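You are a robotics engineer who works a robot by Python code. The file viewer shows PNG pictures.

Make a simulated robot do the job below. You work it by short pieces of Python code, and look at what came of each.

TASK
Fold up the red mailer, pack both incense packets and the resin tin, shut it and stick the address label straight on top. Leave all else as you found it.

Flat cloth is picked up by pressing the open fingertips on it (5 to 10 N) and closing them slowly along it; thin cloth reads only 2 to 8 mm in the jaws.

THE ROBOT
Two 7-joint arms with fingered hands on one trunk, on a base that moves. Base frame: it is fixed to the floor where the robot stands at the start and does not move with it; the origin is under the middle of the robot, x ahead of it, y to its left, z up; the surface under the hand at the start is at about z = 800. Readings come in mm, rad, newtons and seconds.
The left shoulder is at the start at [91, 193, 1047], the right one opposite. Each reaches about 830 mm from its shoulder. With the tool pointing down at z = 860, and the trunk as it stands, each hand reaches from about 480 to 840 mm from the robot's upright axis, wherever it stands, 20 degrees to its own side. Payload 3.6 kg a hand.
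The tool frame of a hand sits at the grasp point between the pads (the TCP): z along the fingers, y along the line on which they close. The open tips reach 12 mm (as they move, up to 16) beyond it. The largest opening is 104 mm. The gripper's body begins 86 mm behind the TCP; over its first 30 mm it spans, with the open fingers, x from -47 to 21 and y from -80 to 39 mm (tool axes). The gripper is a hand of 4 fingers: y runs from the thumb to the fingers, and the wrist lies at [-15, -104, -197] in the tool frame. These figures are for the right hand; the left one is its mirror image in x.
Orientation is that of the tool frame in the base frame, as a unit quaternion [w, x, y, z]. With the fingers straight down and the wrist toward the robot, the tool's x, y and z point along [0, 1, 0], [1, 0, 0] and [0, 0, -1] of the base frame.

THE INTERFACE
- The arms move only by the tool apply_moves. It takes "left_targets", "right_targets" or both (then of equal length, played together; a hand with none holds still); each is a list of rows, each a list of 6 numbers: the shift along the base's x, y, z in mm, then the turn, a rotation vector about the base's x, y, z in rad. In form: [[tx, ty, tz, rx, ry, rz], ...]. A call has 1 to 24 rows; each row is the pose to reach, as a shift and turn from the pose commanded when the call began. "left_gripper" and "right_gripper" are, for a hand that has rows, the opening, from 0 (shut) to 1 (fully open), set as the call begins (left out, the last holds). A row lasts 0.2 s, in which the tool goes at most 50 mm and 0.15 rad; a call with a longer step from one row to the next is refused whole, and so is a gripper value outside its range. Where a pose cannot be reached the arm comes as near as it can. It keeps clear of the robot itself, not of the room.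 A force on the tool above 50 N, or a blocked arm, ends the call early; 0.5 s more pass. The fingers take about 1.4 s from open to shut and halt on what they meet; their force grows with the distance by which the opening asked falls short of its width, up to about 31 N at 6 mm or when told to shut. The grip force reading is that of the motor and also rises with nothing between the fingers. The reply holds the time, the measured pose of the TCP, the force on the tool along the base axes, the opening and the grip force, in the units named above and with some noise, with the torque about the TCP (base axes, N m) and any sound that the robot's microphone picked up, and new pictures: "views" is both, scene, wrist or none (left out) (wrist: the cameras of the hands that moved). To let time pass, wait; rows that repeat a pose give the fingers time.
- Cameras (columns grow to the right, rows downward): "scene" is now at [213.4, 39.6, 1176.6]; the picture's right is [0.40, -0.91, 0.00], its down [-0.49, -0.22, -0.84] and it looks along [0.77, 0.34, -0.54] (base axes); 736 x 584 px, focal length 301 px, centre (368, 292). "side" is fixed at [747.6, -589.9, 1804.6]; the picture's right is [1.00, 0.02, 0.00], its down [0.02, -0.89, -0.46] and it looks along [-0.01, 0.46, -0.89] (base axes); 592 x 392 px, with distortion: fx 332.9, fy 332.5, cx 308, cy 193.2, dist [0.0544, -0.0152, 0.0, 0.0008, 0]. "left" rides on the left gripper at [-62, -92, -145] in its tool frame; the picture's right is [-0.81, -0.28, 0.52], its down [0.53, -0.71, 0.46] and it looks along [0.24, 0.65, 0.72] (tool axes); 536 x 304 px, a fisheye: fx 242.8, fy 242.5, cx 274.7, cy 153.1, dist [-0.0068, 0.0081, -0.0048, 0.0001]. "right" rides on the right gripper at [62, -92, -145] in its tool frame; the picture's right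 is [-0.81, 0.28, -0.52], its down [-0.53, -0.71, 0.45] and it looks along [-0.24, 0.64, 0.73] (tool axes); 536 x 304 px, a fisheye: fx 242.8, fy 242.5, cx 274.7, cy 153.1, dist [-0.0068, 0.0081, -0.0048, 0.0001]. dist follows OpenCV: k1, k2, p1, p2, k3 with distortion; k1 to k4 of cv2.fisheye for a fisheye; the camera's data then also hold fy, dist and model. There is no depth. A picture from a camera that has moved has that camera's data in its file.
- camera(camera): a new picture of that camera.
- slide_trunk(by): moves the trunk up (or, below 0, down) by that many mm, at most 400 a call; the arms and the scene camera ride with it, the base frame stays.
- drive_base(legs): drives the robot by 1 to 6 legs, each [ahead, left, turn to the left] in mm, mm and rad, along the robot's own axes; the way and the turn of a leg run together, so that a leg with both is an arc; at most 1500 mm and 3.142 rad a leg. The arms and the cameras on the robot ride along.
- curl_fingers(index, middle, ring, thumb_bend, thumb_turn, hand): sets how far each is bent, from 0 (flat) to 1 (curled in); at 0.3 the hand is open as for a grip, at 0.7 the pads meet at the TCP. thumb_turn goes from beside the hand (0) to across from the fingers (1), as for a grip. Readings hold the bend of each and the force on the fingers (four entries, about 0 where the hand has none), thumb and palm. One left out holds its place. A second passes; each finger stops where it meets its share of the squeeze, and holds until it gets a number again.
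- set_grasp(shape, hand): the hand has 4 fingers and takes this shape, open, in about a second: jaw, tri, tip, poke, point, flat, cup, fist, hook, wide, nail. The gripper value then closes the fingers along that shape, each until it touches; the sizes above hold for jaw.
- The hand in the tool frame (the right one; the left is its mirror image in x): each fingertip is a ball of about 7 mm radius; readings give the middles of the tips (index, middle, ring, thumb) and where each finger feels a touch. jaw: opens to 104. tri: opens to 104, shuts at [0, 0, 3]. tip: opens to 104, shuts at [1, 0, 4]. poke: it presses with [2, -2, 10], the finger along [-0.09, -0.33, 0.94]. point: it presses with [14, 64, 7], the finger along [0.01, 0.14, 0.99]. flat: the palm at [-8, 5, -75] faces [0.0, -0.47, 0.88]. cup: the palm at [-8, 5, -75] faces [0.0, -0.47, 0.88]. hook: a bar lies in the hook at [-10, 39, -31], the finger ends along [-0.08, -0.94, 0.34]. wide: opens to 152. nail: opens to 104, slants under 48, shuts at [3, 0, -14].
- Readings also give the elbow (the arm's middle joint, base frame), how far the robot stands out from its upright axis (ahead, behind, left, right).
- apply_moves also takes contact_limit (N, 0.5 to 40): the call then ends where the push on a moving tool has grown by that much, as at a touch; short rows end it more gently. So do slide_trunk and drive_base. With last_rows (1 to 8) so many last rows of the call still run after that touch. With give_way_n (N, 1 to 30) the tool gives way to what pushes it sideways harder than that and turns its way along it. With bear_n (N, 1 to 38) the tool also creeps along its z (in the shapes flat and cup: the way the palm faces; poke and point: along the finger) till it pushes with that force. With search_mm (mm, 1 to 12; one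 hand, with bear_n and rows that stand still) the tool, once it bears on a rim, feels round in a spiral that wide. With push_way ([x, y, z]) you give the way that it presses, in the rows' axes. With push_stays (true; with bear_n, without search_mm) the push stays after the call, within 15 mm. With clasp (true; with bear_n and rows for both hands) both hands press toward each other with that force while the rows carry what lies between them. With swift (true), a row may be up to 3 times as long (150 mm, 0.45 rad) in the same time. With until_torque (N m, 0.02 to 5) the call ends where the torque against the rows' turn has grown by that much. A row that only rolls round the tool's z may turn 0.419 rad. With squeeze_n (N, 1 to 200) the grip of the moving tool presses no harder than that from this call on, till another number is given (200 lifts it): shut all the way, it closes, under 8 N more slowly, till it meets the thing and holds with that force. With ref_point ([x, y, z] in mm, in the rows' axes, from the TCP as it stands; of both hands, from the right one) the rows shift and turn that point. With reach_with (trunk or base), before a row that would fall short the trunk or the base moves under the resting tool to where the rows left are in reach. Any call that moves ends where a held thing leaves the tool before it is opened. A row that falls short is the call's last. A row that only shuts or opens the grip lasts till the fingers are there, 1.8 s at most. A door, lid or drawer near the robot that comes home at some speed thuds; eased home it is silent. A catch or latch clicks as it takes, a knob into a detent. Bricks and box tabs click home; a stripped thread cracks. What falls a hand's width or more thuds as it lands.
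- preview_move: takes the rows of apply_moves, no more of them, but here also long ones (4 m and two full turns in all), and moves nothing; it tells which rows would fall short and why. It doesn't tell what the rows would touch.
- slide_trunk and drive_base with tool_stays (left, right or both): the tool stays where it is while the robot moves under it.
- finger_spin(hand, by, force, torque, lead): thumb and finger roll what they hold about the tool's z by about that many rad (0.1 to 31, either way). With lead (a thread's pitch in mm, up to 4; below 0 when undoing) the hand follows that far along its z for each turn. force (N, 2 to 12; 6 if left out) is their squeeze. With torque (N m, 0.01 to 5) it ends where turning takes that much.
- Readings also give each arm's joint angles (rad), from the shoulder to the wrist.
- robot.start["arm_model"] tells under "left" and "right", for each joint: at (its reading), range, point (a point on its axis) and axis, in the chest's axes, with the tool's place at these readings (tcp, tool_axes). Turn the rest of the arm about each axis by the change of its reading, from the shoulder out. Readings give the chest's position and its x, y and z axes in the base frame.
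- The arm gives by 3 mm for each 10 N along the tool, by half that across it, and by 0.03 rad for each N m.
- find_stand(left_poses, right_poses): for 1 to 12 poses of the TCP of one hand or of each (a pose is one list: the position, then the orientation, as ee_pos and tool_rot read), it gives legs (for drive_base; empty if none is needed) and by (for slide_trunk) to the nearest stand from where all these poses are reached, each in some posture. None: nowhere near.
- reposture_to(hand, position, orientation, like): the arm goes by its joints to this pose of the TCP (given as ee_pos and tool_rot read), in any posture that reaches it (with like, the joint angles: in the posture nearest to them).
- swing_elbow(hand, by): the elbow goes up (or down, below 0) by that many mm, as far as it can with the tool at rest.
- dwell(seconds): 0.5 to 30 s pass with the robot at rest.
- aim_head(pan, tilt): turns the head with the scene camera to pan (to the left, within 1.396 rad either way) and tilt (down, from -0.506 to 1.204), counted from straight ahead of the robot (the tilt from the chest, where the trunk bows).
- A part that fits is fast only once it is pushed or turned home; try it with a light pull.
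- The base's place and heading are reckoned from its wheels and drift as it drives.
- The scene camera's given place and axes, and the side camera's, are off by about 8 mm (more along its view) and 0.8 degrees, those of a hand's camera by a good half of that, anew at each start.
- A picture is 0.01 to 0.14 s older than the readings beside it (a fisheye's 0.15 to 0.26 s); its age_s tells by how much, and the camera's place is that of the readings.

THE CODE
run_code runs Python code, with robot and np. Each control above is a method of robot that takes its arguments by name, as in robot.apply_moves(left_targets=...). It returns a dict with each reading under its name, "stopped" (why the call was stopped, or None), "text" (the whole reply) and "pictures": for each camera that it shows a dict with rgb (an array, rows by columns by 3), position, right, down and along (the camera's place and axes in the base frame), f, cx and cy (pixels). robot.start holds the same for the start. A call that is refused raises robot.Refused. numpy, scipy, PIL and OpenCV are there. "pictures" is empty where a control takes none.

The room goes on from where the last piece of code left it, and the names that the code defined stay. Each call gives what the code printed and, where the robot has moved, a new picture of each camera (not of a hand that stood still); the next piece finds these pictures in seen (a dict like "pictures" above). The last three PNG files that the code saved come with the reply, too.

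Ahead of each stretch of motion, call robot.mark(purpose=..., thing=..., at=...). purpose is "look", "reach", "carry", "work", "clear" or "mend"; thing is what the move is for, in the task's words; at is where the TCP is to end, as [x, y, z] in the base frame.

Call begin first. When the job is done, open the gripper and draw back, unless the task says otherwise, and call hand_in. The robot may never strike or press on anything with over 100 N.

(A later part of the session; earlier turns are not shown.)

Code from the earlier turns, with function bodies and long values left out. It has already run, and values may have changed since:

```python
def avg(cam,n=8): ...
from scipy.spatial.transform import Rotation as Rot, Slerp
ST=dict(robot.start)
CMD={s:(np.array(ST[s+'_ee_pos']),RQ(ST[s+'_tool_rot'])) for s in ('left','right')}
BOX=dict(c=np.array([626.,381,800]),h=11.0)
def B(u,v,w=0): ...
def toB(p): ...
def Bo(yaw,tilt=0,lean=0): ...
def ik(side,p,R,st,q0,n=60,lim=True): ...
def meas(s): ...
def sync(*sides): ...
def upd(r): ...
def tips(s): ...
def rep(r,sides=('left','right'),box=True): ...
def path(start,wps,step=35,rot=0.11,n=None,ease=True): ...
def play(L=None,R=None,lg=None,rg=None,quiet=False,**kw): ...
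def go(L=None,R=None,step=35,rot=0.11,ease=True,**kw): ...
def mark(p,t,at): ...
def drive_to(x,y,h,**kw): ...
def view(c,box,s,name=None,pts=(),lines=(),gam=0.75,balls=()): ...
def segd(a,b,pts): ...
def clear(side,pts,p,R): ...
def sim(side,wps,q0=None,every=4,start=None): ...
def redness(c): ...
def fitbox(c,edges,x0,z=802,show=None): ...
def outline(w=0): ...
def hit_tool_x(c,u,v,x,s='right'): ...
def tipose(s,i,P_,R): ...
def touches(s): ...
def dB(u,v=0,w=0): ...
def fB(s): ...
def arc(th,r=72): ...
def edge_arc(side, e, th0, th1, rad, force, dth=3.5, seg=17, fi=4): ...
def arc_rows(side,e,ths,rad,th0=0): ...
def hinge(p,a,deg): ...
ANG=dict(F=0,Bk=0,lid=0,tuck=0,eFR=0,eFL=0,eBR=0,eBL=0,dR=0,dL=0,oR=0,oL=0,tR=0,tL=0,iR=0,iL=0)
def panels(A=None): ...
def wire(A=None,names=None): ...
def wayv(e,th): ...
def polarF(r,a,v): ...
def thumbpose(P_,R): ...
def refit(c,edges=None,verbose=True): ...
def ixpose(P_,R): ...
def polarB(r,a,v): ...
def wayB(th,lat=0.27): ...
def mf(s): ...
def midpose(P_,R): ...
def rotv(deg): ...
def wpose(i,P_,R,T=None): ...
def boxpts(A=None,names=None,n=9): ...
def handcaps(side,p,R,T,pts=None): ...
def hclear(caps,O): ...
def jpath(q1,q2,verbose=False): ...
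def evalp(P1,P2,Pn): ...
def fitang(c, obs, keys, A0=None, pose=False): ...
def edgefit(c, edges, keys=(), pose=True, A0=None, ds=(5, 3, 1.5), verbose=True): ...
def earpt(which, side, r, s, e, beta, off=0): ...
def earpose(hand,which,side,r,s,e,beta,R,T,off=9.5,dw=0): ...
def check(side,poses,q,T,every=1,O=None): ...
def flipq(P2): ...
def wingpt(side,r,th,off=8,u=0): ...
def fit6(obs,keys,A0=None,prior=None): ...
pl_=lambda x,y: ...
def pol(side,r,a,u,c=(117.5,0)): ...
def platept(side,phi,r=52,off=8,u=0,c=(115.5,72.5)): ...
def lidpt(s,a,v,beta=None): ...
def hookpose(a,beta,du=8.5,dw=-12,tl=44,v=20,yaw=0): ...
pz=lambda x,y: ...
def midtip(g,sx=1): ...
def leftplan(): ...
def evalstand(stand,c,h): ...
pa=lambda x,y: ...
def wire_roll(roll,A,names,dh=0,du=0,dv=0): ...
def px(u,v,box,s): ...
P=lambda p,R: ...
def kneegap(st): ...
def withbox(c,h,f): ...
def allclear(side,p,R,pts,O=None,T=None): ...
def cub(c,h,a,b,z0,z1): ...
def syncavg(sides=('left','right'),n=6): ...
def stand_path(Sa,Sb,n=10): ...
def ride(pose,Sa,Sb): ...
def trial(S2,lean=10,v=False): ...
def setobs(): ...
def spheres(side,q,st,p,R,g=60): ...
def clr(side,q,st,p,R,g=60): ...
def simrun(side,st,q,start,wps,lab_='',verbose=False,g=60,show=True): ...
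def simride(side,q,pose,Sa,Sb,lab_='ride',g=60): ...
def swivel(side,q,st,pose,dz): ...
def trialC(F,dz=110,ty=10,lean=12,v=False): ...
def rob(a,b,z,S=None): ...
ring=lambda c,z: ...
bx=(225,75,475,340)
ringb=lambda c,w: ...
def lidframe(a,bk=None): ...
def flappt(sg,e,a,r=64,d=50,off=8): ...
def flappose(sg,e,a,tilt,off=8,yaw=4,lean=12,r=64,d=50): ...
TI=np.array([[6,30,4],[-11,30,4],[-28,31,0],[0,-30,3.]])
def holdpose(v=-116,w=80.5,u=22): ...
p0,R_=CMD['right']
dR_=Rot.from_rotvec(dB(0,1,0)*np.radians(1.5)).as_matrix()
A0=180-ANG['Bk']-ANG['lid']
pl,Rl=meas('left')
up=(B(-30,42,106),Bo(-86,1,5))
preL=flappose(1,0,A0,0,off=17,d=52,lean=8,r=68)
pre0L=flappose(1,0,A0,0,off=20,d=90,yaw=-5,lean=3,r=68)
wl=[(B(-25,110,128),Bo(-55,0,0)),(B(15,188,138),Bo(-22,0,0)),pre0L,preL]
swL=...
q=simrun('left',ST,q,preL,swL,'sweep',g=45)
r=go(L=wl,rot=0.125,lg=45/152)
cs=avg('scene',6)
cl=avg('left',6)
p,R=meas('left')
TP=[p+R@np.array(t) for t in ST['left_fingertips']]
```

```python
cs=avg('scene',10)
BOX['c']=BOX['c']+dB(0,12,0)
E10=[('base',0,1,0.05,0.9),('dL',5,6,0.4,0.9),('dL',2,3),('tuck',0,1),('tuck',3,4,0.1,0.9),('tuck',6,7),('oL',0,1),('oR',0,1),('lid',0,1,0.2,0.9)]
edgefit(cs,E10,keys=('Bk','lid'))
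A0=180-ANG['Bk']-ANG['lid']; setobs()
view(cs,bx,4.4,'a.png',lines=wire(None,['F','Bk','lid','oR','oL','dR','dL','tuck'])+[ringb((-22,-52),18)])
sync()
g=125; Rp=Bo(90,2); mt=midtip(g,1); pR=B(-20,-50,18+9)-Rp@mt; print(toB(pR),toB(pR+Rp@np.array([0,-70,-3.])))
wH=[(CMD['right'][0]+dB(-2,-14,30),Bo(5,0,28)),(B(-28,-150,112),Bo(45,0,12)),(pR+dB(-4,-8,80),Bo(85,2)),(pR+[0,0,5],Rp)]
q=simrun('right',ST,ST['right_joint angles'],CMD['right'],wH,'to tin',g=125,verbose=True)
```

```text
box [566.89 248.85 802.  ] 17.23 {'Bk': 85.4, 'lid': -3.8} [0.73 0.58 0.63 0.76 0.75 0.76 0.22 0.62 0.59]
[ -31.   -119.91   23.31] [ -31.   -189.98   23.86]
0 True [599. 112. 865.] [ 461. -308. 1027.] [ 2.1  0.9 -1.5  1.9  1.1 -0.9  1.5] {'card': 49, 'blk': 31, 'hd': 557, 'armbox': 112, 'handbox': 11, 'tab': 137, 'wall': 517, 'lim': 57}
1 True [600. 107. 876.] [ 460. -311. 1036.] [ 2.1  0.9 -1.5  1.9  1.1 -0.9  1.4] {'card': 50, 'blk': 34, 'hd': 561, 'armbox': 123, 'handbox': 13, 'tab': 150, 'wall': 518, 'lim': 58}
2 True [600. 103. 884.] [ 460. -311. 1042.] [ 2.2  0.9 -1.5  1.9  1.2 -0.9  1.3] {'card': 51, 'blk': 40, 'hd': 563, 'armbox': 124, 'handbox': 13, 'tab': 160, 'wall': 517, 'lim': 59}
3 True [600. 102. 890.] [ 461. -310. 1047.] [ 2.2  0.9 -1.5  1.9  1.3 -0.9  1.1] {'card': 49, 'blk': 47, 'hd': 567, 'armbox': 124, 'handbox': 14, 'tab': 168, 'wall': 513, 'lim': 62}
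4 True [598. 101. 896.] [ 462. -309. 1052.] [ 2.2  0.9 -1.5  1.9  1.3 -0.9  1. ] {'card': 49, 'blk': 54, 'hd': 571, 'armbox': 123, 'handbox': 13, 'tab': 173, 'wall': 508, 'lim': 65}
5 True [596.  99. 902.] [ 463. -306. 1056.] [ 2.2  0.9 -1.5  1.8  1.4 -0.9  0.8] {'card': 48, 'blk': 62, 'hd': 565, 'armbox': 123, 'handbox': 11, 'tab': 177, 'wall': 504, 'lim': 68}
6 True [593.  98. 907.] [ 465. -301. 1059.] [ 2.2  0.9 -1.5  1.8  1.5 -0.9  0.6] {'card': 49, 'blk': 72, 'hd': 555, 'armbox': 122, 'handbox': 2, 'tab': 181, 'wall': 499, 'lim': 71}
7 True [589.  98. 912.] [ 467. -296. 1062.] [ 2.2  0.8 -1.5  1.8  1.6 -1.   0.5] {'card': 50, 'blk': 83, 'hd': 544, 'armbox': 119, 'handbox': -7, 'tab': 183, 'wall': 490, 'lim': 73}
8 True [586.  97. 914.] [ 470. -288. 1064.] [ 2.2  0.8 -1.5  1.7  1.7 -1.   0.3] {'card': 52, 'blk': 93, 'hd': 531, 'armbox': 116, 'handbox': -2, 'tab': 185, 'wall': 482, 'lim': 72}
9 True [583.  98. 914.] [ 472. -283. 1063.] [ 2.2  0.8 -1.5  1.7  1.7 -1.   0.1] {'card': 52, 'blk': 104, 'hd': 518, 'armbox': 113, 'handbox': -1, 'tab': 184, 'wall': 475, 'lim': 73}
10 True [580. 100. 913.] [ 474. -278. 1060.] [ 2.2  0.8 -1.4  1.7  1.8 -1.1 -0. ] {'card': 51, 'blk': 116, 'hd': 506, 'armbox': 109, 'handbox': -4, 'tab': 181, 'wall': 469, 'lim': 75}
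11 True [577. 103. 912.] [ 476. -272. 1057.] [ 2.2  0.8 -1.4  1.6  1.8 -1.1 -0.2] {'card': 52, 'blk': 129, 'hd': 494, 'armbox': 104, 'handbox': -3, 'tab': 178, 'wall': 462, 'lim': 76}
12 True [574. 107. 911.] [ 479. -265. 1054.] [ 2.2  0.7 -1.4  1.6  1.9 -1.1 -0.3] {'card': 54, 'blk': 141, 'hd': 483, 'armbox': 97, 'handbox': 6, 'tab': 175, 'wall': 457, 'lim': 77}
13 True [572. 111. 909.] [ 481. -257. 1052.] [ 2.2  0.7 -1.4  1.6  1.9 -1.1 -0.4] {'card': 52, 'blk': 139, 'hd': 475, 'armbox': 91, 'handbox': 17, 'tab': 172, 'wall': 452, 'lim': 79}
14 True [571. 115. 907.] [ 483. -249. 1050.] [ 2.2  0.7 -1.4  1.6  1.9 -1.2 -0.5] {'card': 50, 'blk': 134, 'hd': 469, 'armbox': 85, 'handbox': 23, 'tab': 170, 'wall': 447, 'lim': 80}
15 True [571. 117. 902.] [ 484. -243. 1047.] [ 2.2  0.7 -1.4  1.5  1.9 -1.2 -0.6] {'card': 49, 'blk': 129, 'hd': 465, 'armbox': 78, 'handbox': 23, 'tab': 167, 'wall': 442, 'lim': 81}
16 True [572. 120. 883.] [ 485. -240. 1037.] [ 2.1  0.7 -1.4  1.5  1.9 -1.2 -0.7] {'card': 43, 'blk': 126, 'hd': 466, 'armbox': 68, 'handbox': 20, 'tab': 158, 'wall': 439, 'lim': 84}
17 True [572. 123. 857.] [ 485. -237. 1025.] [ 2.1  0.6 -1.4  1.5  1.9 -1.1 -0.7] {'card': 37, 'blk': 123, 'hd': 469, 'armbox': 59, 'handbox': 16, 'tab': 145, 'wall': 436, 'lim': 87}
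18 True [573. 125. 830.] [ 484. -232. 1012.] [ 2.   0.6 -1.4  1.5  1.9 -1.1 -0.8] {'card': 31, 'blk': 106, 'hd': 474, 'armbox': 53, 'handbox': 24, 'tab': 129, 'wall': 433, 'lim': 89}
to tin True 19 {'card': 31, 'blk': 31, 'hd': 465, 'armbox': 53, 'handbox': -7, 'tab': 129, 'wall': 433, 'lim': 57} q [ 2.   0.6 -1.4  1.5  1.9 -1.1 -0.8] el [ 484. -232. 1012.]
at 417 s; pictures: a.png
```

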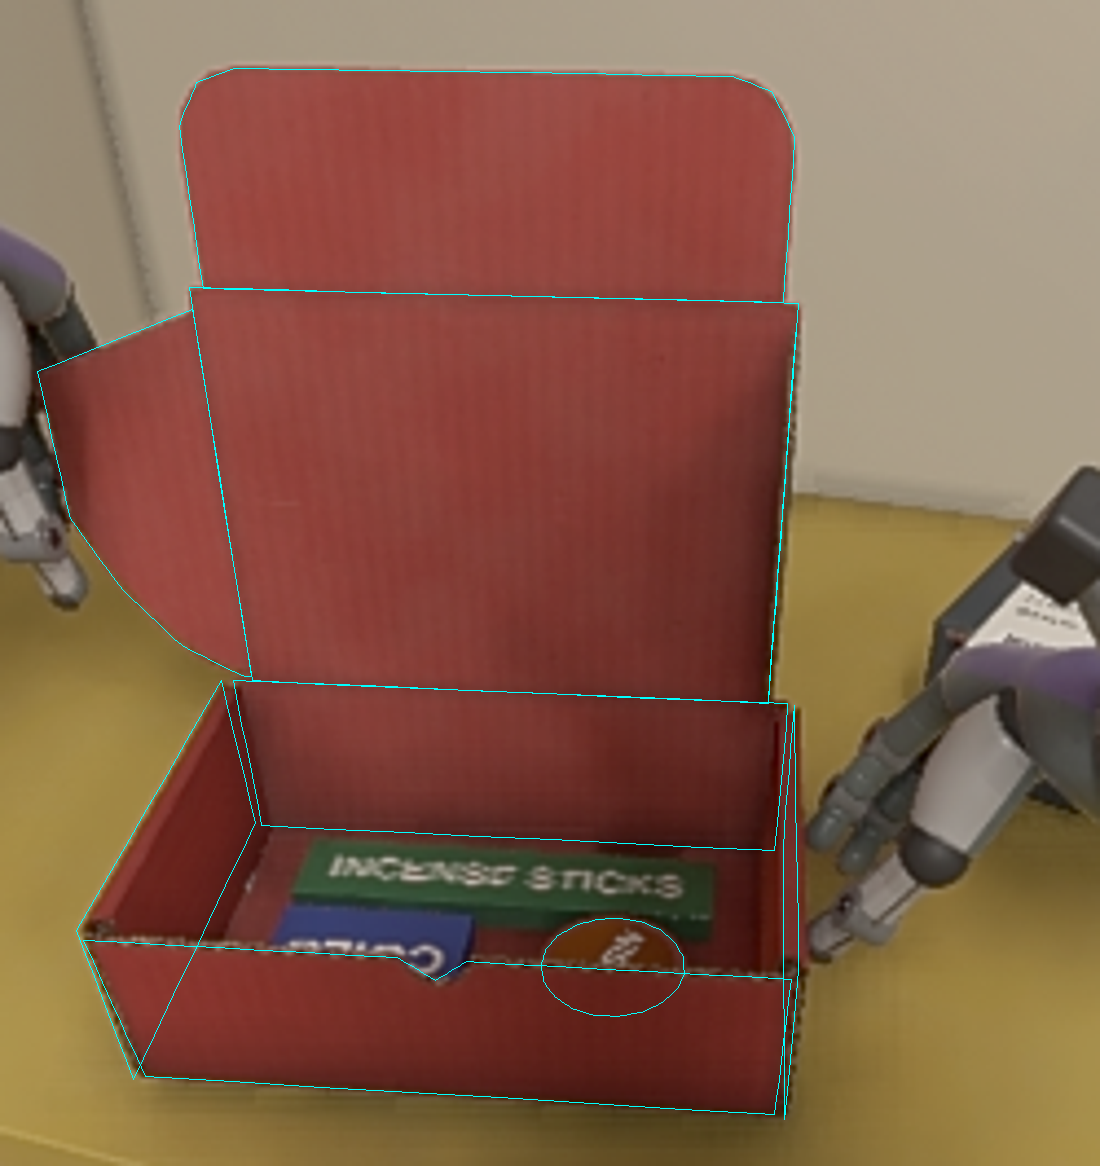

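```python
import inspect
c=avg('scene',6); view(c,(150,40,600,400),2.4,'s.png',lines=wire(names=['lid','tuck','dR','dL','F','Bk','oR','oL']))
c2=avg('side',6); view(c2,(130,0,430,220),3.5,'sd.png')
c3=avg('right',4); view(c3,(0,0,536,304),2,'r.png')
```

```text
at 417 s; pictures: s.png, sd.png, r.png
```

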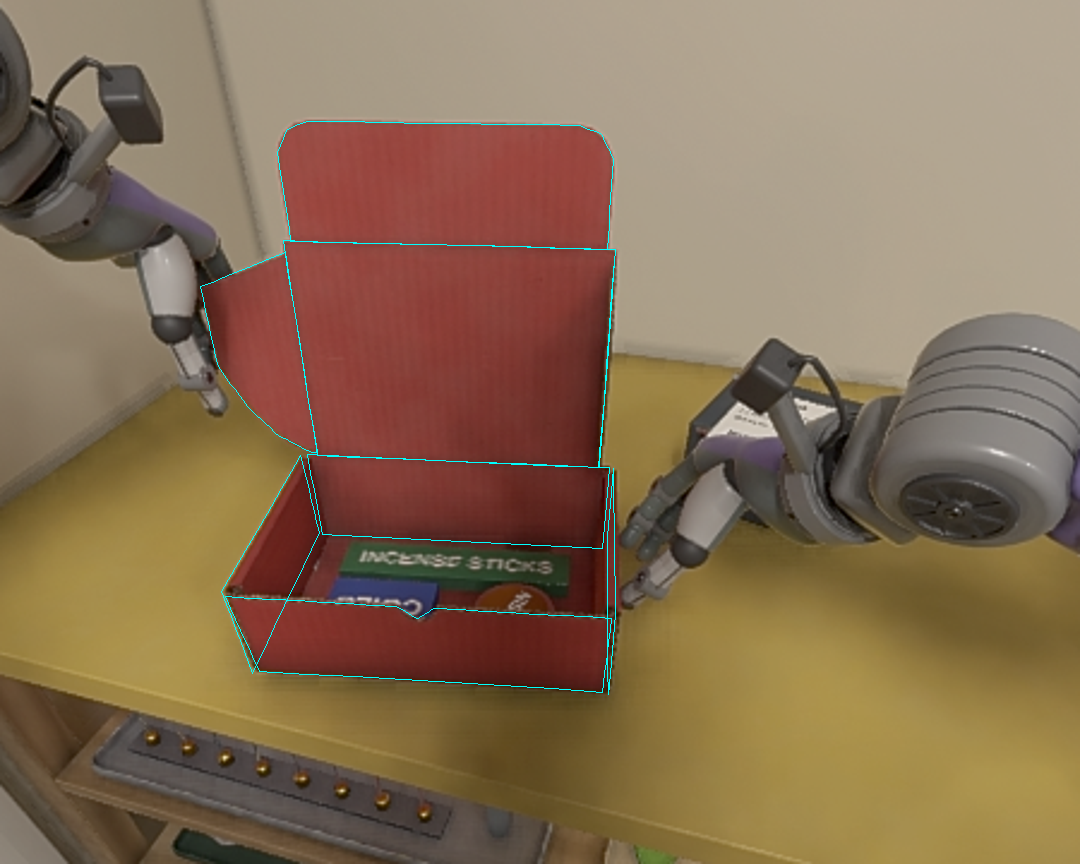

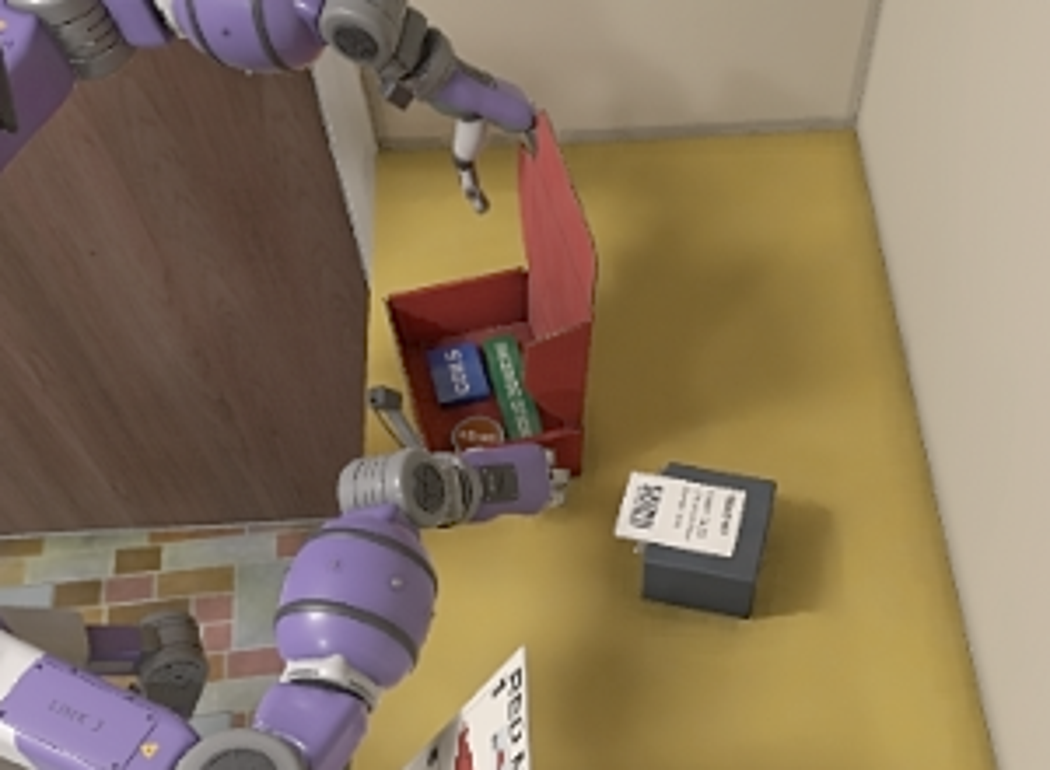

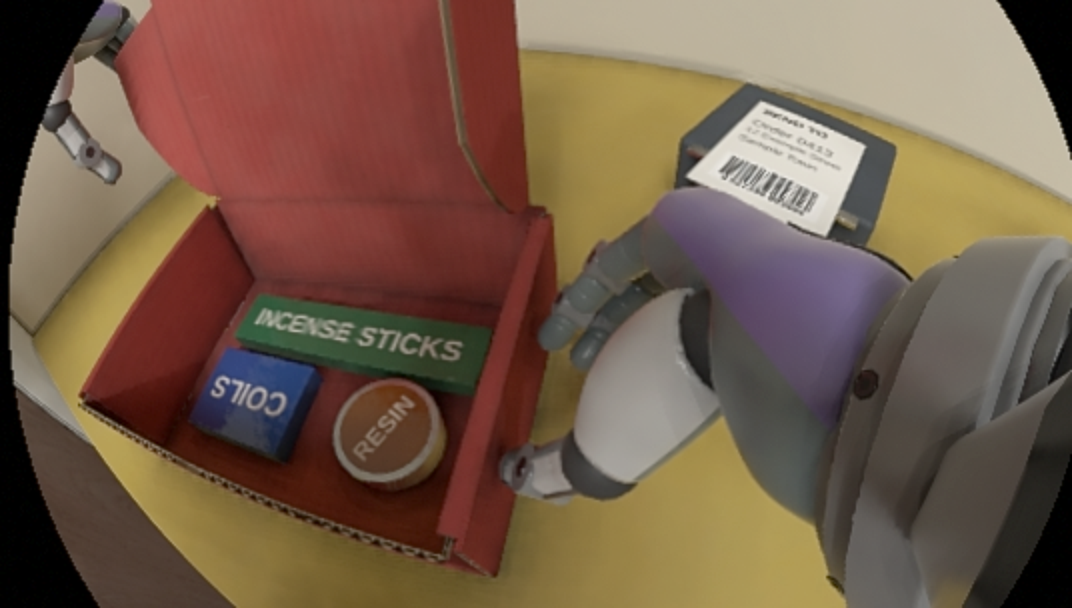

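```python
setobs()
qR=np.array(ST['right_joint angles']); qL=np.array(ST['left_joint angles'])
print(toB(CMD['right'][0]), ST['right_shape'], ST['left_shape'], ST['right_finger_gap'])
g=125
for yaw,tl,ln in ((90,2,0),(80,2,0),(75,2,0),(70,2,0),(80,-5,0),(70,-5,0),(60,0,0)):
    Rp=Bo(yaw,tl,ln); pR=B(-22,-50,27)-Rp@midtip(g,1)
    up=pR+[0,0,70]
    w1=(B(-22,-150,85),Bo(15,-2,25)); w2=(B(-55,-155,105),Bo(yaw*0.6,0,10))
    q=simrun('right',ST,qR,CMD['right'],[w1,w2],f'a{yaw}',g=80)
    q=simrun('right',ST,q,w2,[(up,Rp)],f' b',g=g)
    q=simrun('right',ST,q,(up,Rp),[(pR,Rp)],f' c {toB(pR).round(0)} thumb {toB(pR+Rp@[0,-g/2-7.5,0]).round(0)}',g=g)
```

```text
[  -9.2  -134.67   51.3 ] wide wide 43.9
a90 True 11 {'card': 45, 'blk': 42, 'hd': 519, 'armbox': 109, 'handbox': 7, 'tab': 133, 'wall': 493, 'lim': 58} q [ 2.2  0.8 -1.5  1.8  1.7 -1.   0.1] el [ 467. -297. 1059.]
 b True 6 {'card': 47, 'blk': 125, 'hd': 459, 'armbox': 66, 'handbox': -2, 'tab': 163, 'wall': 434, 'lim': 76} q [ 2.1  0.6 -1.4  1.5  2.  -1.2 -0.7] el [ 487. -231. 1042.]
 c [ -33. -120.   23.] thumb [ -33. -190.   21.] True 3 {'card': 30, 'blk': 104, 'hd': 464, 'armbox': 54, 'handbox': 19, 'tab': 124, 'wall': 434, 'lim': 83} q [ 2.   0.6 -1.4  1.5  1.9 -1.1 -0.8] el [ 484. -234. 1009.]
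a80 True 10 {'card': 47, 'blk': 42, 'hd': 525, 'armbox': 109, 'handbox': 7, 'tab': 133, 'wall': 496, 'lim': 58} q [ 2.2  0.9 -1.5  1.8  1.7 -1.   0.2] el [ 465. -302. 1063.]
 b True 6 {'card': 54, 'blk': 124, 'hd': 457, 'armbox': 79, 'handbox': -3, 'tab': 168, 'wall': 437, 'lim': 70} q [ 2.2  0.7 -1.4  1.6  1.8 -1.1 -0.4] el [ 482. -251. 1048.]
 c [ -45. -117.   23.] thumb [ -57. -186.   21.] True 3 {'card': 36, 'blk': 122, 'hd': 461, 'armbox': 67, 'handbox': 22, 'tab': 124, 'wall': 437, 'lim': 84} q [ 2.   0.7 -1.5  1.6  1.8 -1.  -0.5] el [ 480. -254. 1016.]
a75 True 10 {'card': 46, 'blk': 42, 'hd': 528, 'armbox': 109, 'handbox': 8, 'tab': 133, 'wall': 498, 'lim': 58} q [ 2.2  0.9 -1.5  1.9  1.6 -1.   0.3] el [ 464. -303. 1065.]
 b True 6 {'card': 60, 'blk': 121, 'hd': 455, 'armbox': 85, 'handbox': -2, 'tab': 172, 'wall': 437, 'lim': 67} q [ 2.2  0.7 -1.4  1.7  1.8 -1.  -0.3] el [ 480. -259. 1052.]
 c [ -51. -115.   23.] thumb [ -69. -182.   21.] True 3 {'card': 41, 'blk': 132, 'hd': 460, 'armbox': 73, 'handbox': 21, 'tab': 124, 'wall': 437, 'lim': 79} q [ 2.1  0.7 -1.5  1.7  1.7 -0.9 -0.3] el [ 479. -260. 1020.]
a70 True 9 {'card': 46, 'blk': 42, 'hd': 531, 'armbox': 109, 'handbox': 8, 'tab': 134, 'wall': 500, 'lim': 58} q [ 2.3  0.9 -1.5  1.9  1.6 -1.   0.4] el [ 463. -305. 1066.]
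 b True 5 {'card': 66, 'blk': 120, 'hd': 454, 'armbox': 92, 'handbox': 0, 'tab': 177, 'wall': 436, 'lim': 64} q [ 2.2  0.7 -1.5  1.8  1.7 -1.  -0.1] el [ 479. -264. 1057.]
 c [ -56. -112.   23.] thumb [ -80. -178.   21.] True 3 {'card': 47, 'blk': 142, 'hd': 459, 'armbox': 73, 'handbox': 21, 'tab': 124, 'wall': 436, 'lim': 72} q [ 2.1  0.7 -1.5  1.8  1.6 -0.9 -0.2] el [ 478. -265. 1025.]
a80 True 10 {'card': 47, 'blk': 42, 'hd': 525, 'armbox': 109, 'handbox': 7, 'tab': 133, 'wall': 496, 'lim': 58} q [ 2.2  0.9 -1.5  1.8  1.7 -1.   0.2] el [ 465. -302. 1063.]
 b True 6 {'card': 60, 'blk': 124, 'hd': 453, 'armbox': 72, 'handbox': -3, 'tab': 184, 'wall': 432, 'lim': 71} q [ 2.2  0.6 -1.4  1.6  1.8 -1.2 -0.4] el [ 487. -229. 1065.]
 c [ -45. -117.   32.] thumb [ -57. -186.   38.] True 3 {'card': 50, 'blk': 137, 'hd': 457, 'armbox': 52, 'handbox': 27, 'tab': 141, 'wall': 432, 'lim': 77} q [ 2.1  0.6 -1.5  1.6  1.7 -1.1 -0.4] el [ 486. -233. 1033.]
a70 True 9 {'card': 46, 'blk': 42, 'hd': 531, 'armbox': 109, 'handbox': 8, 'tab': 134, 'wall': 500, 'lim': 58} q [ 2.3  0.9 -1.5  1.9  1.6 -1.   0.4] el [ 463. -305. 1066.]
 b True 5 {'card': 68, 'blk': 120, 'hd': 451, 'armbox': 84, 'handbox': 1, 'tab': 188, 'wall': 431, 'lim': 65} q [ 2.3  0.7 -1.5  1.7  1.7 -1.1 -0.1] el [ 484. -240. 1073.]
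 c [ -56. -112.   32.] thumb [ -80. -177.   38.] True 3 {'card': 57, 'blk': 154, 'hd': 455, 'armbox': 66, 'handbox': 29, 'tab': 141, 'wall': 431, 'lim': 74} q [ 2.2  0.7 -1.6  1.7  1.6 -1.  -0.1] el [ 484. -242. 1040.]
a60 True 8 {'card': 47, 'blk': 42, 'hd': 538, 'armbox': 109, 'handbox': 8, 'tab': 134, 'wall': 505, 'lim': 58} q [ 2.3  0.9 -1.5  1.9  1.5 -1.   0.6] el [ 462. -307. 1070.]
 b True 5 {'card': 75, 'blk': 115, 'hd': 452, 'armbox': 102, 'handbox': -3, 'tab': 190, 'wall': 432, 'lim': 59} q [ 2.3  0.7 -1.5  1.9  1.5 -1.   0.2] el [ 479. -261. 1070.]
 c [ -67. -105.   26.] thumb [-102. -166.   26.] True 3 {'card': 61, 'blk': 159, 'hd': 456, 'armbox': 70, 'handbox': 24, 'tab': 129, 'wall': 432, 'lim': 62} q [ 2.1  0.7 -1.6  1.9  1.4 -0.9  0.2] el [ 479. -262. 1038.]
at 417 s; pictures: none, as the robot has not moved
```

```python
g=120
yaw=76
Rp=Bo(yaw,1,0); pR=B(-22,-50,27)-Rp@midtip(g,1)
up=pR+dB(-22,-3,72)
w1=(B(-30,-150,85),Bo(15,-2,25)); w2=(B(-70,-150,105),Bo(yaw*0.65,0,10))
dn=pR+dB(-3,0,22)
wH=[w1,w2,(up,Rp),(dn,Rp),(pR+[0,0,4],Rp)]
q=simrun('right',ST,qR,CMD['right'],wH,'all',g=g,verbose=True)
for i,t in enumerate(((6,g/2+7,3),(-11,g/2+7.5,4),(-28,g/2+8,0),(0,-g/2-7.5,2))): print(toB(pR+Rp@np.array(t)).round(0))
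qRh=q
swL=[flappose(1,e,A0-da,t,r=68,d=49,lean=ln) for e,t,da,ln in ((0,0,0,8),(20,2,3,9),(45,10,5,10),(70,20,3,12),(95,30,0,12),(120,39,0,12),(150,44,-2,12),(168,45,-3,12),(184,45,-3,12))]
print(toB(CMD['left'][0]),[toB(p).round(0) for p,R in swL])
# arm-arm clearance
SR,HR,_=spheres('right',qRh,ST,pR,Rp,g); AR=np.vstack([SR,HR])
q=qL.copy()
for p,R in path(CMD['left'],swL,step=25):
    q,pts,ok=ik('left',p,R,ST,q); S,H,_=spheres('left',q,ST,p,R,45); AL=np.vstack([S,H])
    d=(np.linalg.norm(AL[:,None,:3]-AR[None,:,:3],axis=2)-AL[:,None,3]-AR[None,:,3]).min()
    print(ok,toB(p).round(0),round(d),clr('left',q,ST,p,R,45)[0])
```

```text
0 True [596. 113. 861.] [ 461. -308. 1026.] [ 2.1  0.9 -1.5  1.9  1.1 -0.9  1.5] {'card': 48, 'blk': 34, 'hd': 557, 'armbox': 109, 'handbox': 10, 'tab': 134, 'wall': 515, 'lim': 57}
1 True [593. 108. 869.] [ 460. -311. 1033.] [ 2.1  0.9 -1.5  1.9  1.1 -0.9  1.4] {'card': 48, 'blk': 37, 'hd': 561, 'armbox': 119, 'handbox': 8, 'tab': 144, 'wall': 515, 'lim': 58}
2 True [589. 103. 877.] [ 460. -313. 1040.] [ 2.1  0.9 -1.5  1.9  1.2 -0.9  1.2] {'card': 48, 'blk': 43, 'hd': 565, 'armbox': 126, 'handbox': 6, 'tab': 155, 'wall': 515, 'lim': 59}
3 True [585.  99. 884.] [ 460. -313. 1046.] [ 2.2  0.9 -1.5  1.9  1.3 -0.9  1.1] {'card': 49, 'blk': 51, 'hd': 569, 'armbox': 127, 'handbox': 6, 'tab': 165, 'wall': 514, 'lim': 60}
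4 True [580.  95. 889.] [ 460. -313. 1051.] [ 2.2  0.9 -1.5  1.9  1.4 -0.9  0.9] {'card': 50, 'blk': 62, 'hd': 567, 'armbox': 128, 'handbox': 7, 'tab': 173, 'wall': 511, 'lim': 61}
5 True [573.  92. 895.] [ 459. -313. 1054.] [ 2.2  0.9 -1.5  1.9  1.5 -0.9  0.8] {'card': 53, 'blk': 75, 'hd': 558, 'armbox': 131, 'handbox': 11, 'tab': 176, 'wall': 508, 'lim': 62}
6 True [564.  89. 900.] [ 459. -313. 1057.] [ 2.2  0.9 -1.5  1.9  1.5 -0.9  0.6] {'card': 56, 'blk': 91, 'hd': 546, 'armbox': 133, 'handbox': 3, 'tab': 180, 'wall': 502, 'lim': 61}
7 True [555.  87. 904.] [ 460. -312. 1060.] [ 2.2  0.9 -1.5  1.9  1.6 -1.   0.5] {'card': 59, 'blk': 108, 'hd': 531, 'armbox': 135, 'handbox': 11, 'tab': 182, 'wall': 495, 'lim': 61}
8 True [548.  85. 907.] [ 462. -308. 1063.] [ 2.2  0.9 -1.5  1.9  1.6 -1.   0.4] {'card': 63, 'blk': 125, 'hd': 517, 'armbox': 135, 'handbox': 10, 'tab': 184, 'wall': 488, 'lim': 62}
9 True [543.  86. 907.] [ 464. -304. 1063.] [ 2.2  0.9 -1.5  1.9  1.7 -1.   0.2] {'card': 65, 'blk': 139, 'hd': 504, 'armbox': 132, 'handbox': 11, 'tab': 184, 'wall': 481, 'lim': 63}
10 True [539.  93. 906.] [ 467. -296. 1061.] [ 2.2  0.8 -1.5  1.9  1.7 -1.   0.1] {'card': 68, 'blk': 153, 'hd': 488, 'armbox': 125, 'handbox': 22, 'tab': 183, 'wall': 470, 'lim': 65}
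11 True [536. 103. 905.] [ 472. -284. 1060.] [ 2.2  0.8 -1.5  1.8  1.7 -1.  -0.1] {'card': 72, 'blk': 166, 'hd': 472, 'armbox': 115, 'handbox': 33, 'tab': 181, 'wall': 458, 'lim': 67}
12 True [534. 112. 902.] [ 476. -274. 1058.] [ 2.2  0.8 -1.4  1.8  1.8 -1.  -0.2] {'card': 70, 'blk': 178, 'hd': 459, 'armbox': 106, 'handbox': 28, 'tab': 179, 'wall': 448, 'lim': 70}
13 True [534. 118. 899.] [ 478. -266. 1056.] [ 2.2  0.7 -1.4  1.8  1.8 -1.1 -0.3] {'card': 67, 'blk': 177, 'hd': 451, 'armbox': 98, 'handbox': 23, 'tab': 176, 'wall': 441, 'lim': 72}
14 True [541. 123. 878.] [ 480. -260. 1046.] [ 2.2  0.7 -1.5  1.8  1.7 -1.  -0.3] {'card': 59, 'blk': 169, 'hd': 454, 'armbox': 84, 'handbox': 21, 'tab': 167, 'wall': 437, 'lim': 76}
15 True [550. 125. 853.] [ 481. -256. 1034.] [ 2.1  0.7 -1.5  1.7  1.7 -1.  -0.3] {'card': 50, 'blk': 151, 'hd': 461, 'armbox': 73, 'handbox': 28, 'tab': 153, 'wall': 435, 'lim': 80}
16 True [554. 127. 832.] [ 481. -254. 1024.] [ 2.1  0.7 -1.5  1.7  1.7 -1.  -0.4] {'card': 43, 'blk': 135, 'hd': 468, 'armbox': 68, 'handbox': 28, 'tab': 132, 'wall': 434, 'lim': 82}
all True 17 {'card': 43, 'blk': 34, 'hd': 451, 'armbox': 68, 'handbox': 3, 'tab': 132, 'wall': 434, 'lim': 57} q [ 2.1  0.7 -1.5  1.7  1.7 -1.  -0.4] el [ 481. -254. 1024.]
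[-39. -46.  24.]
[-22. -50.  23.]
[ -5. -54.  27.]
[ -65. -178.   23.]
[ 72.9  150.93 131.9 ] [array([ 68., 159., 140.]), array([ 47., 159., 141.]), array([ 25., 151., 138.]), array([ 14., 135., 135.]), array([ 14., 114., 133.]), array([ 19.,  93., 128.]), array([ 38.,  73., 124.]), array([ 53.,  65., 122.]), array([ 66.,  62., 119.])]
True [ 67. 160. 140.] 195 {'card': 541, 'blk': 325, 'hd': 79, 'armbox': 97, 'handbox': -2, 'tab': 240, 'wall': 104, 'lim': 54}
True [ 50. 160. 141.] 191 {'card': 541, 'blk': 327, 'hd': 69, 'armbox': 111, 'handbox': -4, 'tab': 238, 'wall': 93, 'lim': 53}
True [ 35. 156. 140.] 183 {'card': 538, 'blk': 327, 'hd': 61, 'armbox': 128, 'handbox': 5, 'tab': 231, 'wall': 82, 'lim': 53}
True [ 24. 149. 138.] 173 {'card': 531, 'blk': 323, 'hd': 60, 'armbox': 143, 'handbox': 20, 'tab': 219, 'wall': 74, 'lim': 55}
True [ 17. 140. 136.] 162 {'card': 523, 'blk': 316, 'hd': 63, 'armbox': 141, 'handbox': 32, 'tab': 205, 'wall': 68, 'lim': 56}
True [ 13. 128. 134.] 149 {'card': 511, 'blk': 306, 'hd': 64, 'armbox': 126, 'handbox': 39, 'tab': 191, 'wall': 66, 'lim': 46}
True [ 14. 114. 133.] 135 {'card': 495, 'blk': 294, 'hd': 65, 'armbox': 110, 'handbox': 34, 'tab': 175, 'wall': 67, 'lim': 40}
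True [ 17. 100. 130.] 121 {'card': 478, 'blk': 281, 'hd': 63, 'armbox': 93, 'handbox': 33, 'tab': 158, 'wall': 69, 'lim': 36}
True [ 24.  86. 127.] 109 {'card': 461, 'blk': 265, 'hd': 60, 'armbox': 77, 'handbox': 32, 'tab': 142, 'wall': 75, 'lim': 36}
True [ 39.  72. 124.] 93 {'card': 445, 'blk': 249, 'hd': 59, 'armbox': 63, 'handbox': 19, 'tab': 130, 'wall': 82, 'lim': 41}
True [ 53.  65. 122.] 85 {'card': 437, 'blk': 238, 'hd': 62, 'armbox': 54, 'handbox': 7, 'tab': 125, 'wall': 88, 'lim': 46}
True [ 66.  62. 119.] 83 {'card': 434, 'blk': 231, 'hd': 66, 'armbox': 49, 'handbox': -2, 'tab': 122, 'wall': 93, 'lim': 52}
at 417 s; pictures: none, as the robot has not moved
```

```python
w1=(B(-28,-154,92),Bo(15,-2,25)); w2=(B(-70,-152,110),Bo(yaw*0.65,0,10))
wH=[w1,w2,(up,Rp),(dn,Rp),(pR+[0,0,4],Rp)]
simrun('right',ST,qR,CMD['right'],wH,'all',g=g)
mark('mend','hold the mailer down on the resin tin',pR)
r=go(R=wH,rg=g/152,step=30,rot=0.125)
c=avg('scene',3); view(c,(150,40,600,400),2.4,'s.png',lines=wire(names=['lid','tuck','dR','dL','F','Bk','oR','oL']))
print([toB(np.array(t)).round(0) for t in ST['right_fingertips']] if isinstance(ST['right_fingertips'],list) else ST['right_fingertips'])
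```

```text
all True 17 {'card': 43, 'blk': 33, 'hd': 451, 'armbox': 68, 'handbox': 4, 'tab': 132, 'wall': 434, 'lim': 57} q [ 2.1  0.7 -1.5  1.7  1.7 -1.  -0.4] el [ 481. -254. 1024.]
  >> right joints allow a turn about the tool's z of: [3.316, -2.443]
 right: t=421.4 p=[553.9 125.1 831.9] box=[ -49.1 -114.3   29.9] err=[ 0.4 -1.5  0.1] 0.001 F=[-0.4, 0.4, -0.6] gap=115.7 g=0.1 ff=[0.1, 0.0, 0.1, 0.0, 0.0, 0.0]
     q=[2.082, 0.703, -1.482, 1.696, 1.705, -0.967, -0.353] elbow=[480.4, -252.2, 1020.1]
[array([-590.,   -9., -802.]), array([-605.,   -2., -802.]), array([-620.,    3., -806.]), array([-635., -135., -805.])]
at 421 s; pictures: scene, right, side, s.png
```

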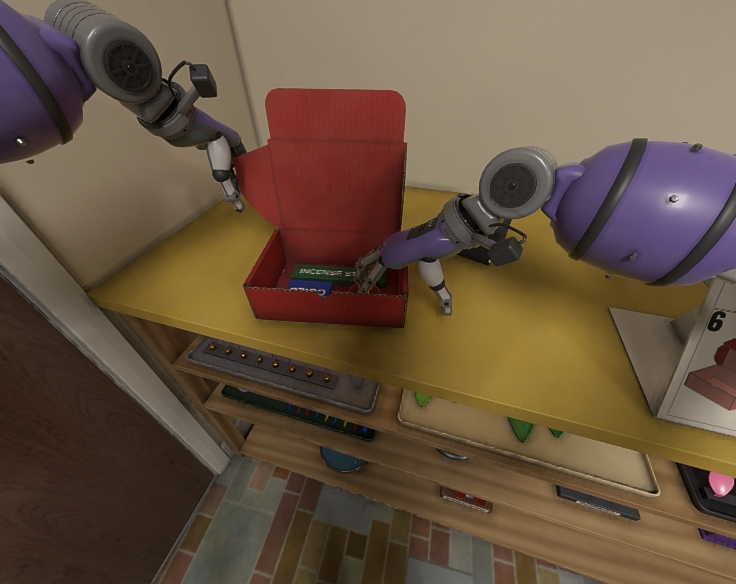

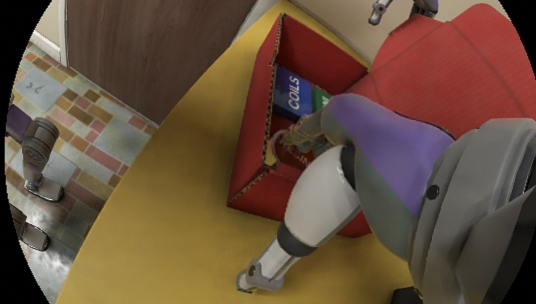

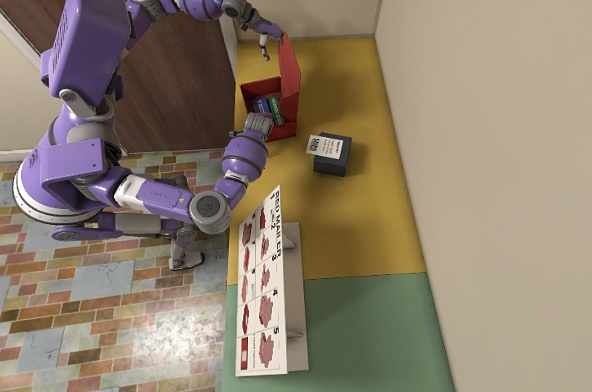

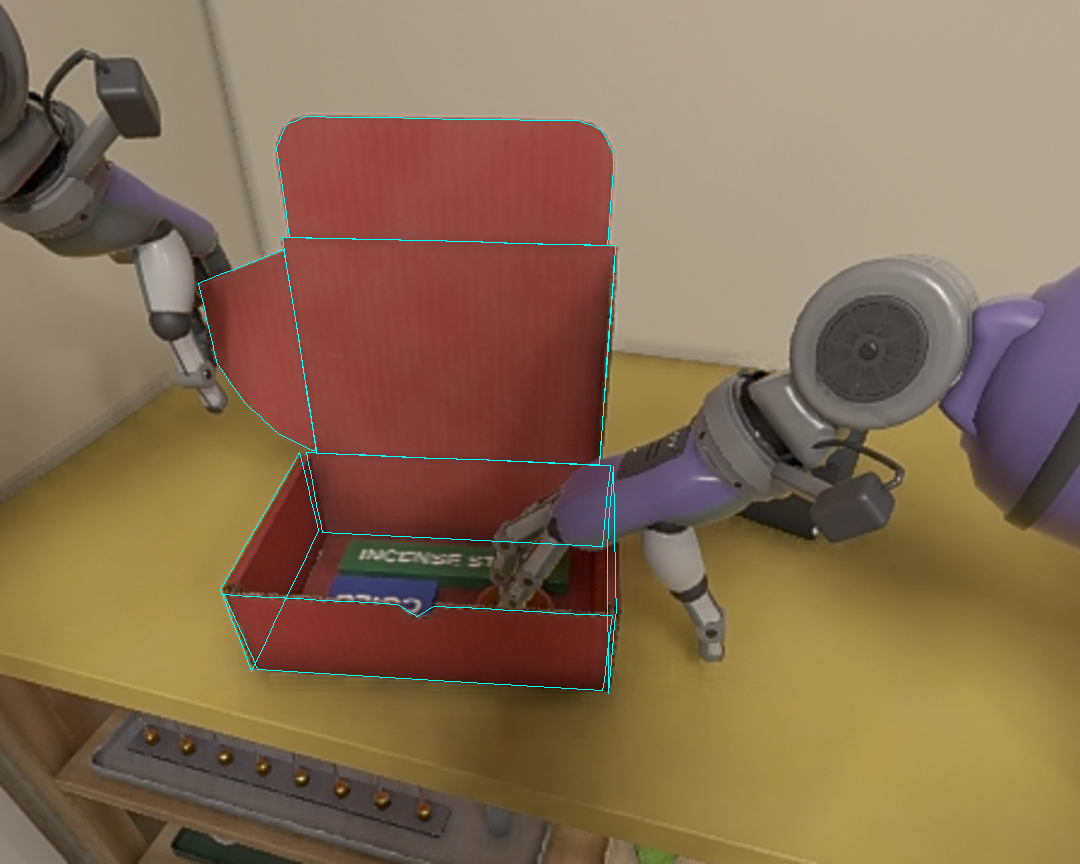

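```python
def tips(s):
    p,R=meas(s); return [p+R@np.array(t) for t in ST[s+'_fingertips']]
print([toB(t).round(1) for t in tips('right')])
c3=avg('right',4)
ring=[B(-21+27*np.cos(a),-52+27*np.sin(a),18) for a in np.linspace(0,2*np.pi,25)]
view(c3,(200,60,400,240),5,'r.png',balls=tips('right'),lines=[ring])
```

```text
[array([-39.6, -49.5,  31.1]), array([-22.3, -51.5,  31.2]), array([ -6.9, -54.8,  34.7]), array([ -65.6, -180.4,   31.9])]
at 421 s; pictures: r.png
```

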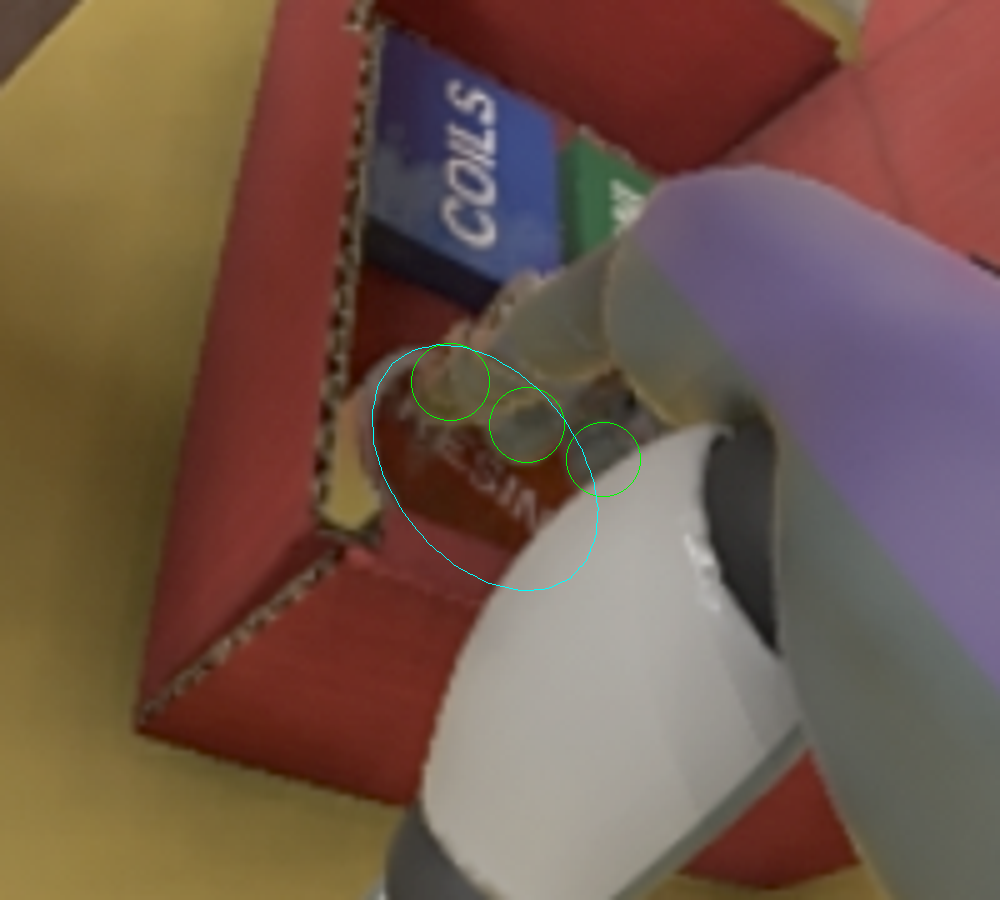

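```python
mark('work','hold the mailer down on the resin tin',meas('right')[0]-[0,0,6])
r=upd(robot.apply_moves(right_targets=[[0,0,-2,0,0,0],[0,0,-4,0,0,0]]+[[0,0,-5,0,0,0]]*4,bear_n=20,push_way=[0,0,-1],push_stays=True))
sync('right'); rep(r,['right'])
print([toB(t).round(1) for t in tips('right')])
c=avg('scene',3); view(c,(150,40,600,400),2.4,'s.png',lines=wire(names=['lid','tuck','dR','dL','F','Bk','oR','oL']),balls=tips('left'))
```

```text
>> right joints allow a turn about the tool's z of: [3.491, -2.443]
 right: t=423.1 p=[556.2 126.3 819.8] box=[ -46.5 -113.9   17.8] err=[0. 0. 0.] 0.000 F=[-0.8, -5.2, 18.8] gap=122.9 g=0.1 ff=[0.1, 19.1, 0.0, 0.0, 0.1, 0.0]
     q=[2.032, 0.724, -1.47, 1.705, 1.691, -0.904, -0.386] elbow=[477.2, -260.5, 1010.2]
     right_mean force [-1.07, -5.25, 17.14]
     right_still pressing with 20
     right_touch [None, [-7.5, 73.0, 6.0], None, None]
[array([-36.6, -48.9,  23.2]), array([-19.6, -50.7,  24. ]), array([ -4.5, -54.6,  26.2]), array([ -63. , -179.9,   16.5])]
at 423 s; pictures: scene, right, side, s.png
```

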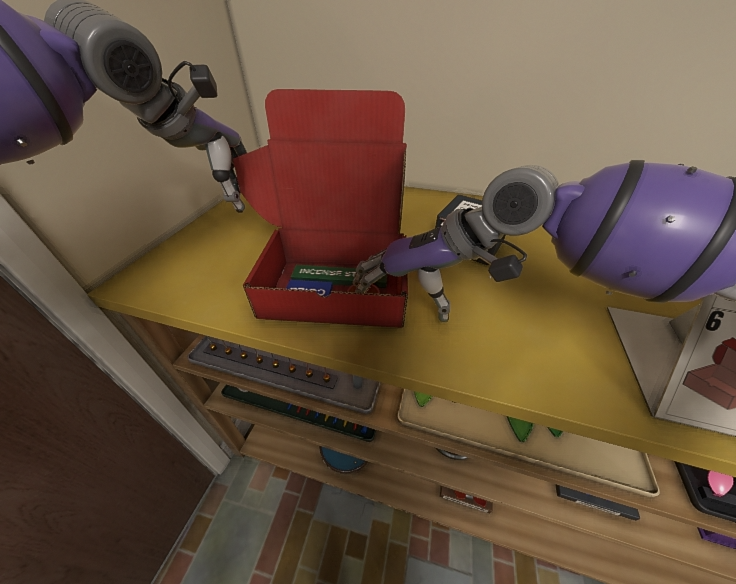

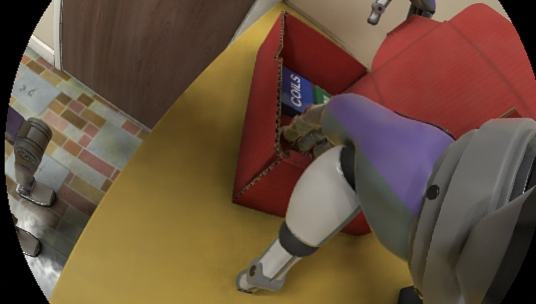

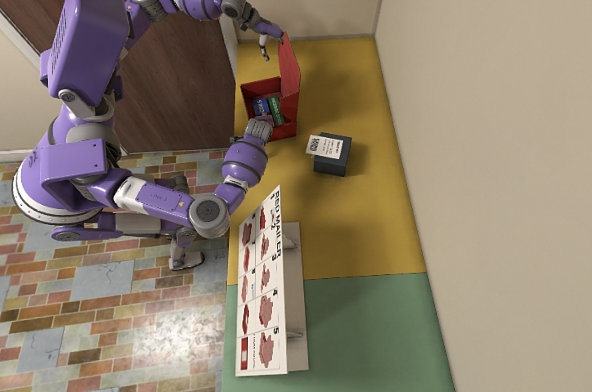

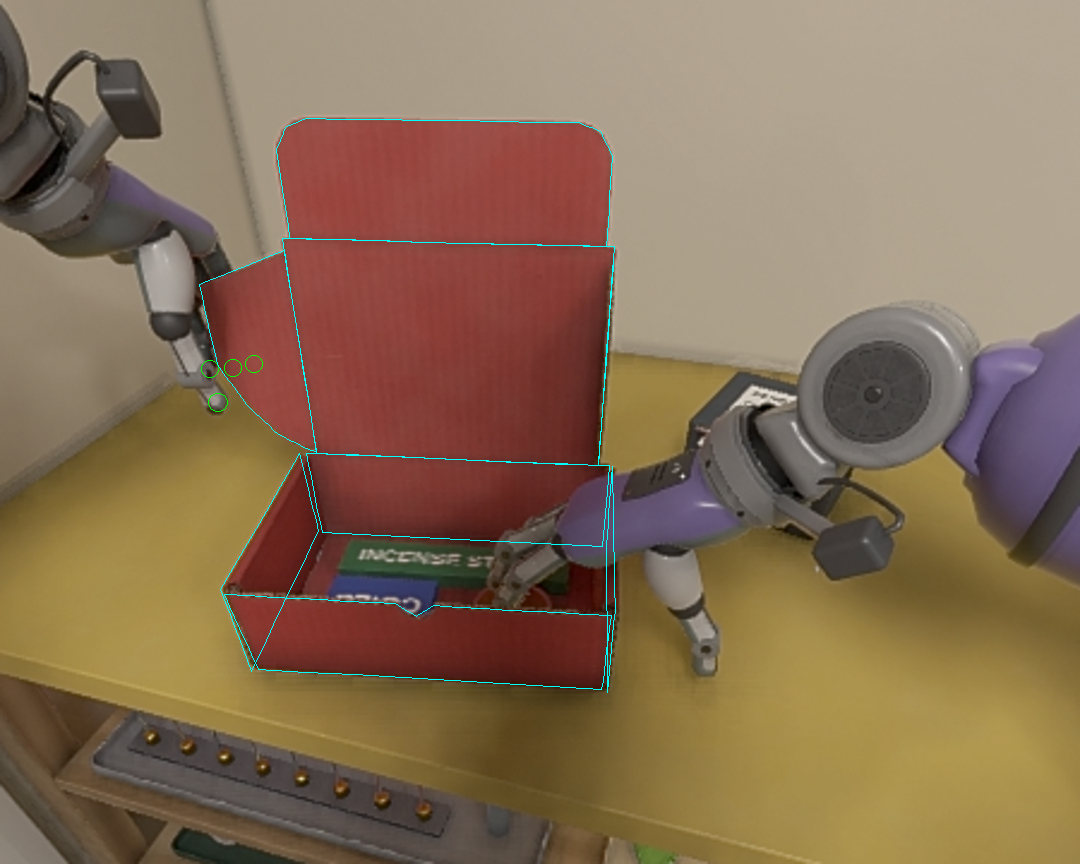

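```python
swL=[flappose(1,e,A0-da,t,r=68,d=49,lean=ln) for e,t,da,ln in ((0,0,0,8),(20,2,3,9),(45,10,5,10),(70,20,3,12),(95,30,0,12),(120,39,0,12),(150,44,-2,12),(168,45,-3,12),(184,45,-3,12))]
# the hand already stands 8 mm farther in than the first waypoint: blend into the arc
s0=(swL[0][0]+dB(-2,-5,-5),swL[0][1]); s1=(swL[1][0]+dB(0,-2,-3),swL[1][1])
mark('work','fold the left dust flap in',swL[-1][0])
r=go(L=[s0,s1]+swL[2:5],step=15,rot=0.1)
rep(r,['right'])
c=avg('scene',3); view(c,(150,40,600,400),2.4,'s.png',lines=wire({'dL':95},names=['lid','tuck','dR','dL','F','Bk','oR','oL']),balls=tips('left'))
print([toB(t).round(1) for t in tips('left')])
```

```text
>> left joints allow a turn about the tool's z of: [0.524, -2.094]
 left: t=425.2 p=[543.4 366.3 938.2] box=[ 12.4 119.1 136.2] err=[-2.8  4.   3.6] 0.016 F=[1.5, 8.9, 4.0] gap=45.8 g=0.1 ff=[9.1, 0.0, 0.0, 0.0, 0.0, 0.0]
     q=[2.279, 1.131, -1.669, 2.119, 0.496, -0.887, 1.487] elbow=[103.7, 494.6, 1055.6]
     left_touch [[-10.5, 32.8, -45.9], None, None, None]
  >> left joints allow a turn about the tool's z of: [0.524, -2.094]
 right: t=425.2 p=[553.8 128.3 818.9] box=[ -48.2 -111.3   16.9] err=[-2.4  2.  -0.9] 0.014 F=[-3.6, -0.3, 19.1] gap=122.9 g=0.1 ff=[0.0, 21.9, 0.1, 0.0, 0.1, 3.7]
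     q=[2.025, 0.728, -1.47, 1.712, 1.686, -0.89, -0.387] elbow=[476.2, -261.8, 1006.4]
     right_still pressing with 20
     right_touch [None, [-7.9, 72.0, 5.5], None, None]
[array([ 40.1, 115.9, 149. ]), array([ 39.6, 131.4, 144.5]), array([ 39.3, 148.4, 144.2]), array([-12.4, 116.9, 118.5])]
at 425 s; pictures: scene, left, side, s.png
```

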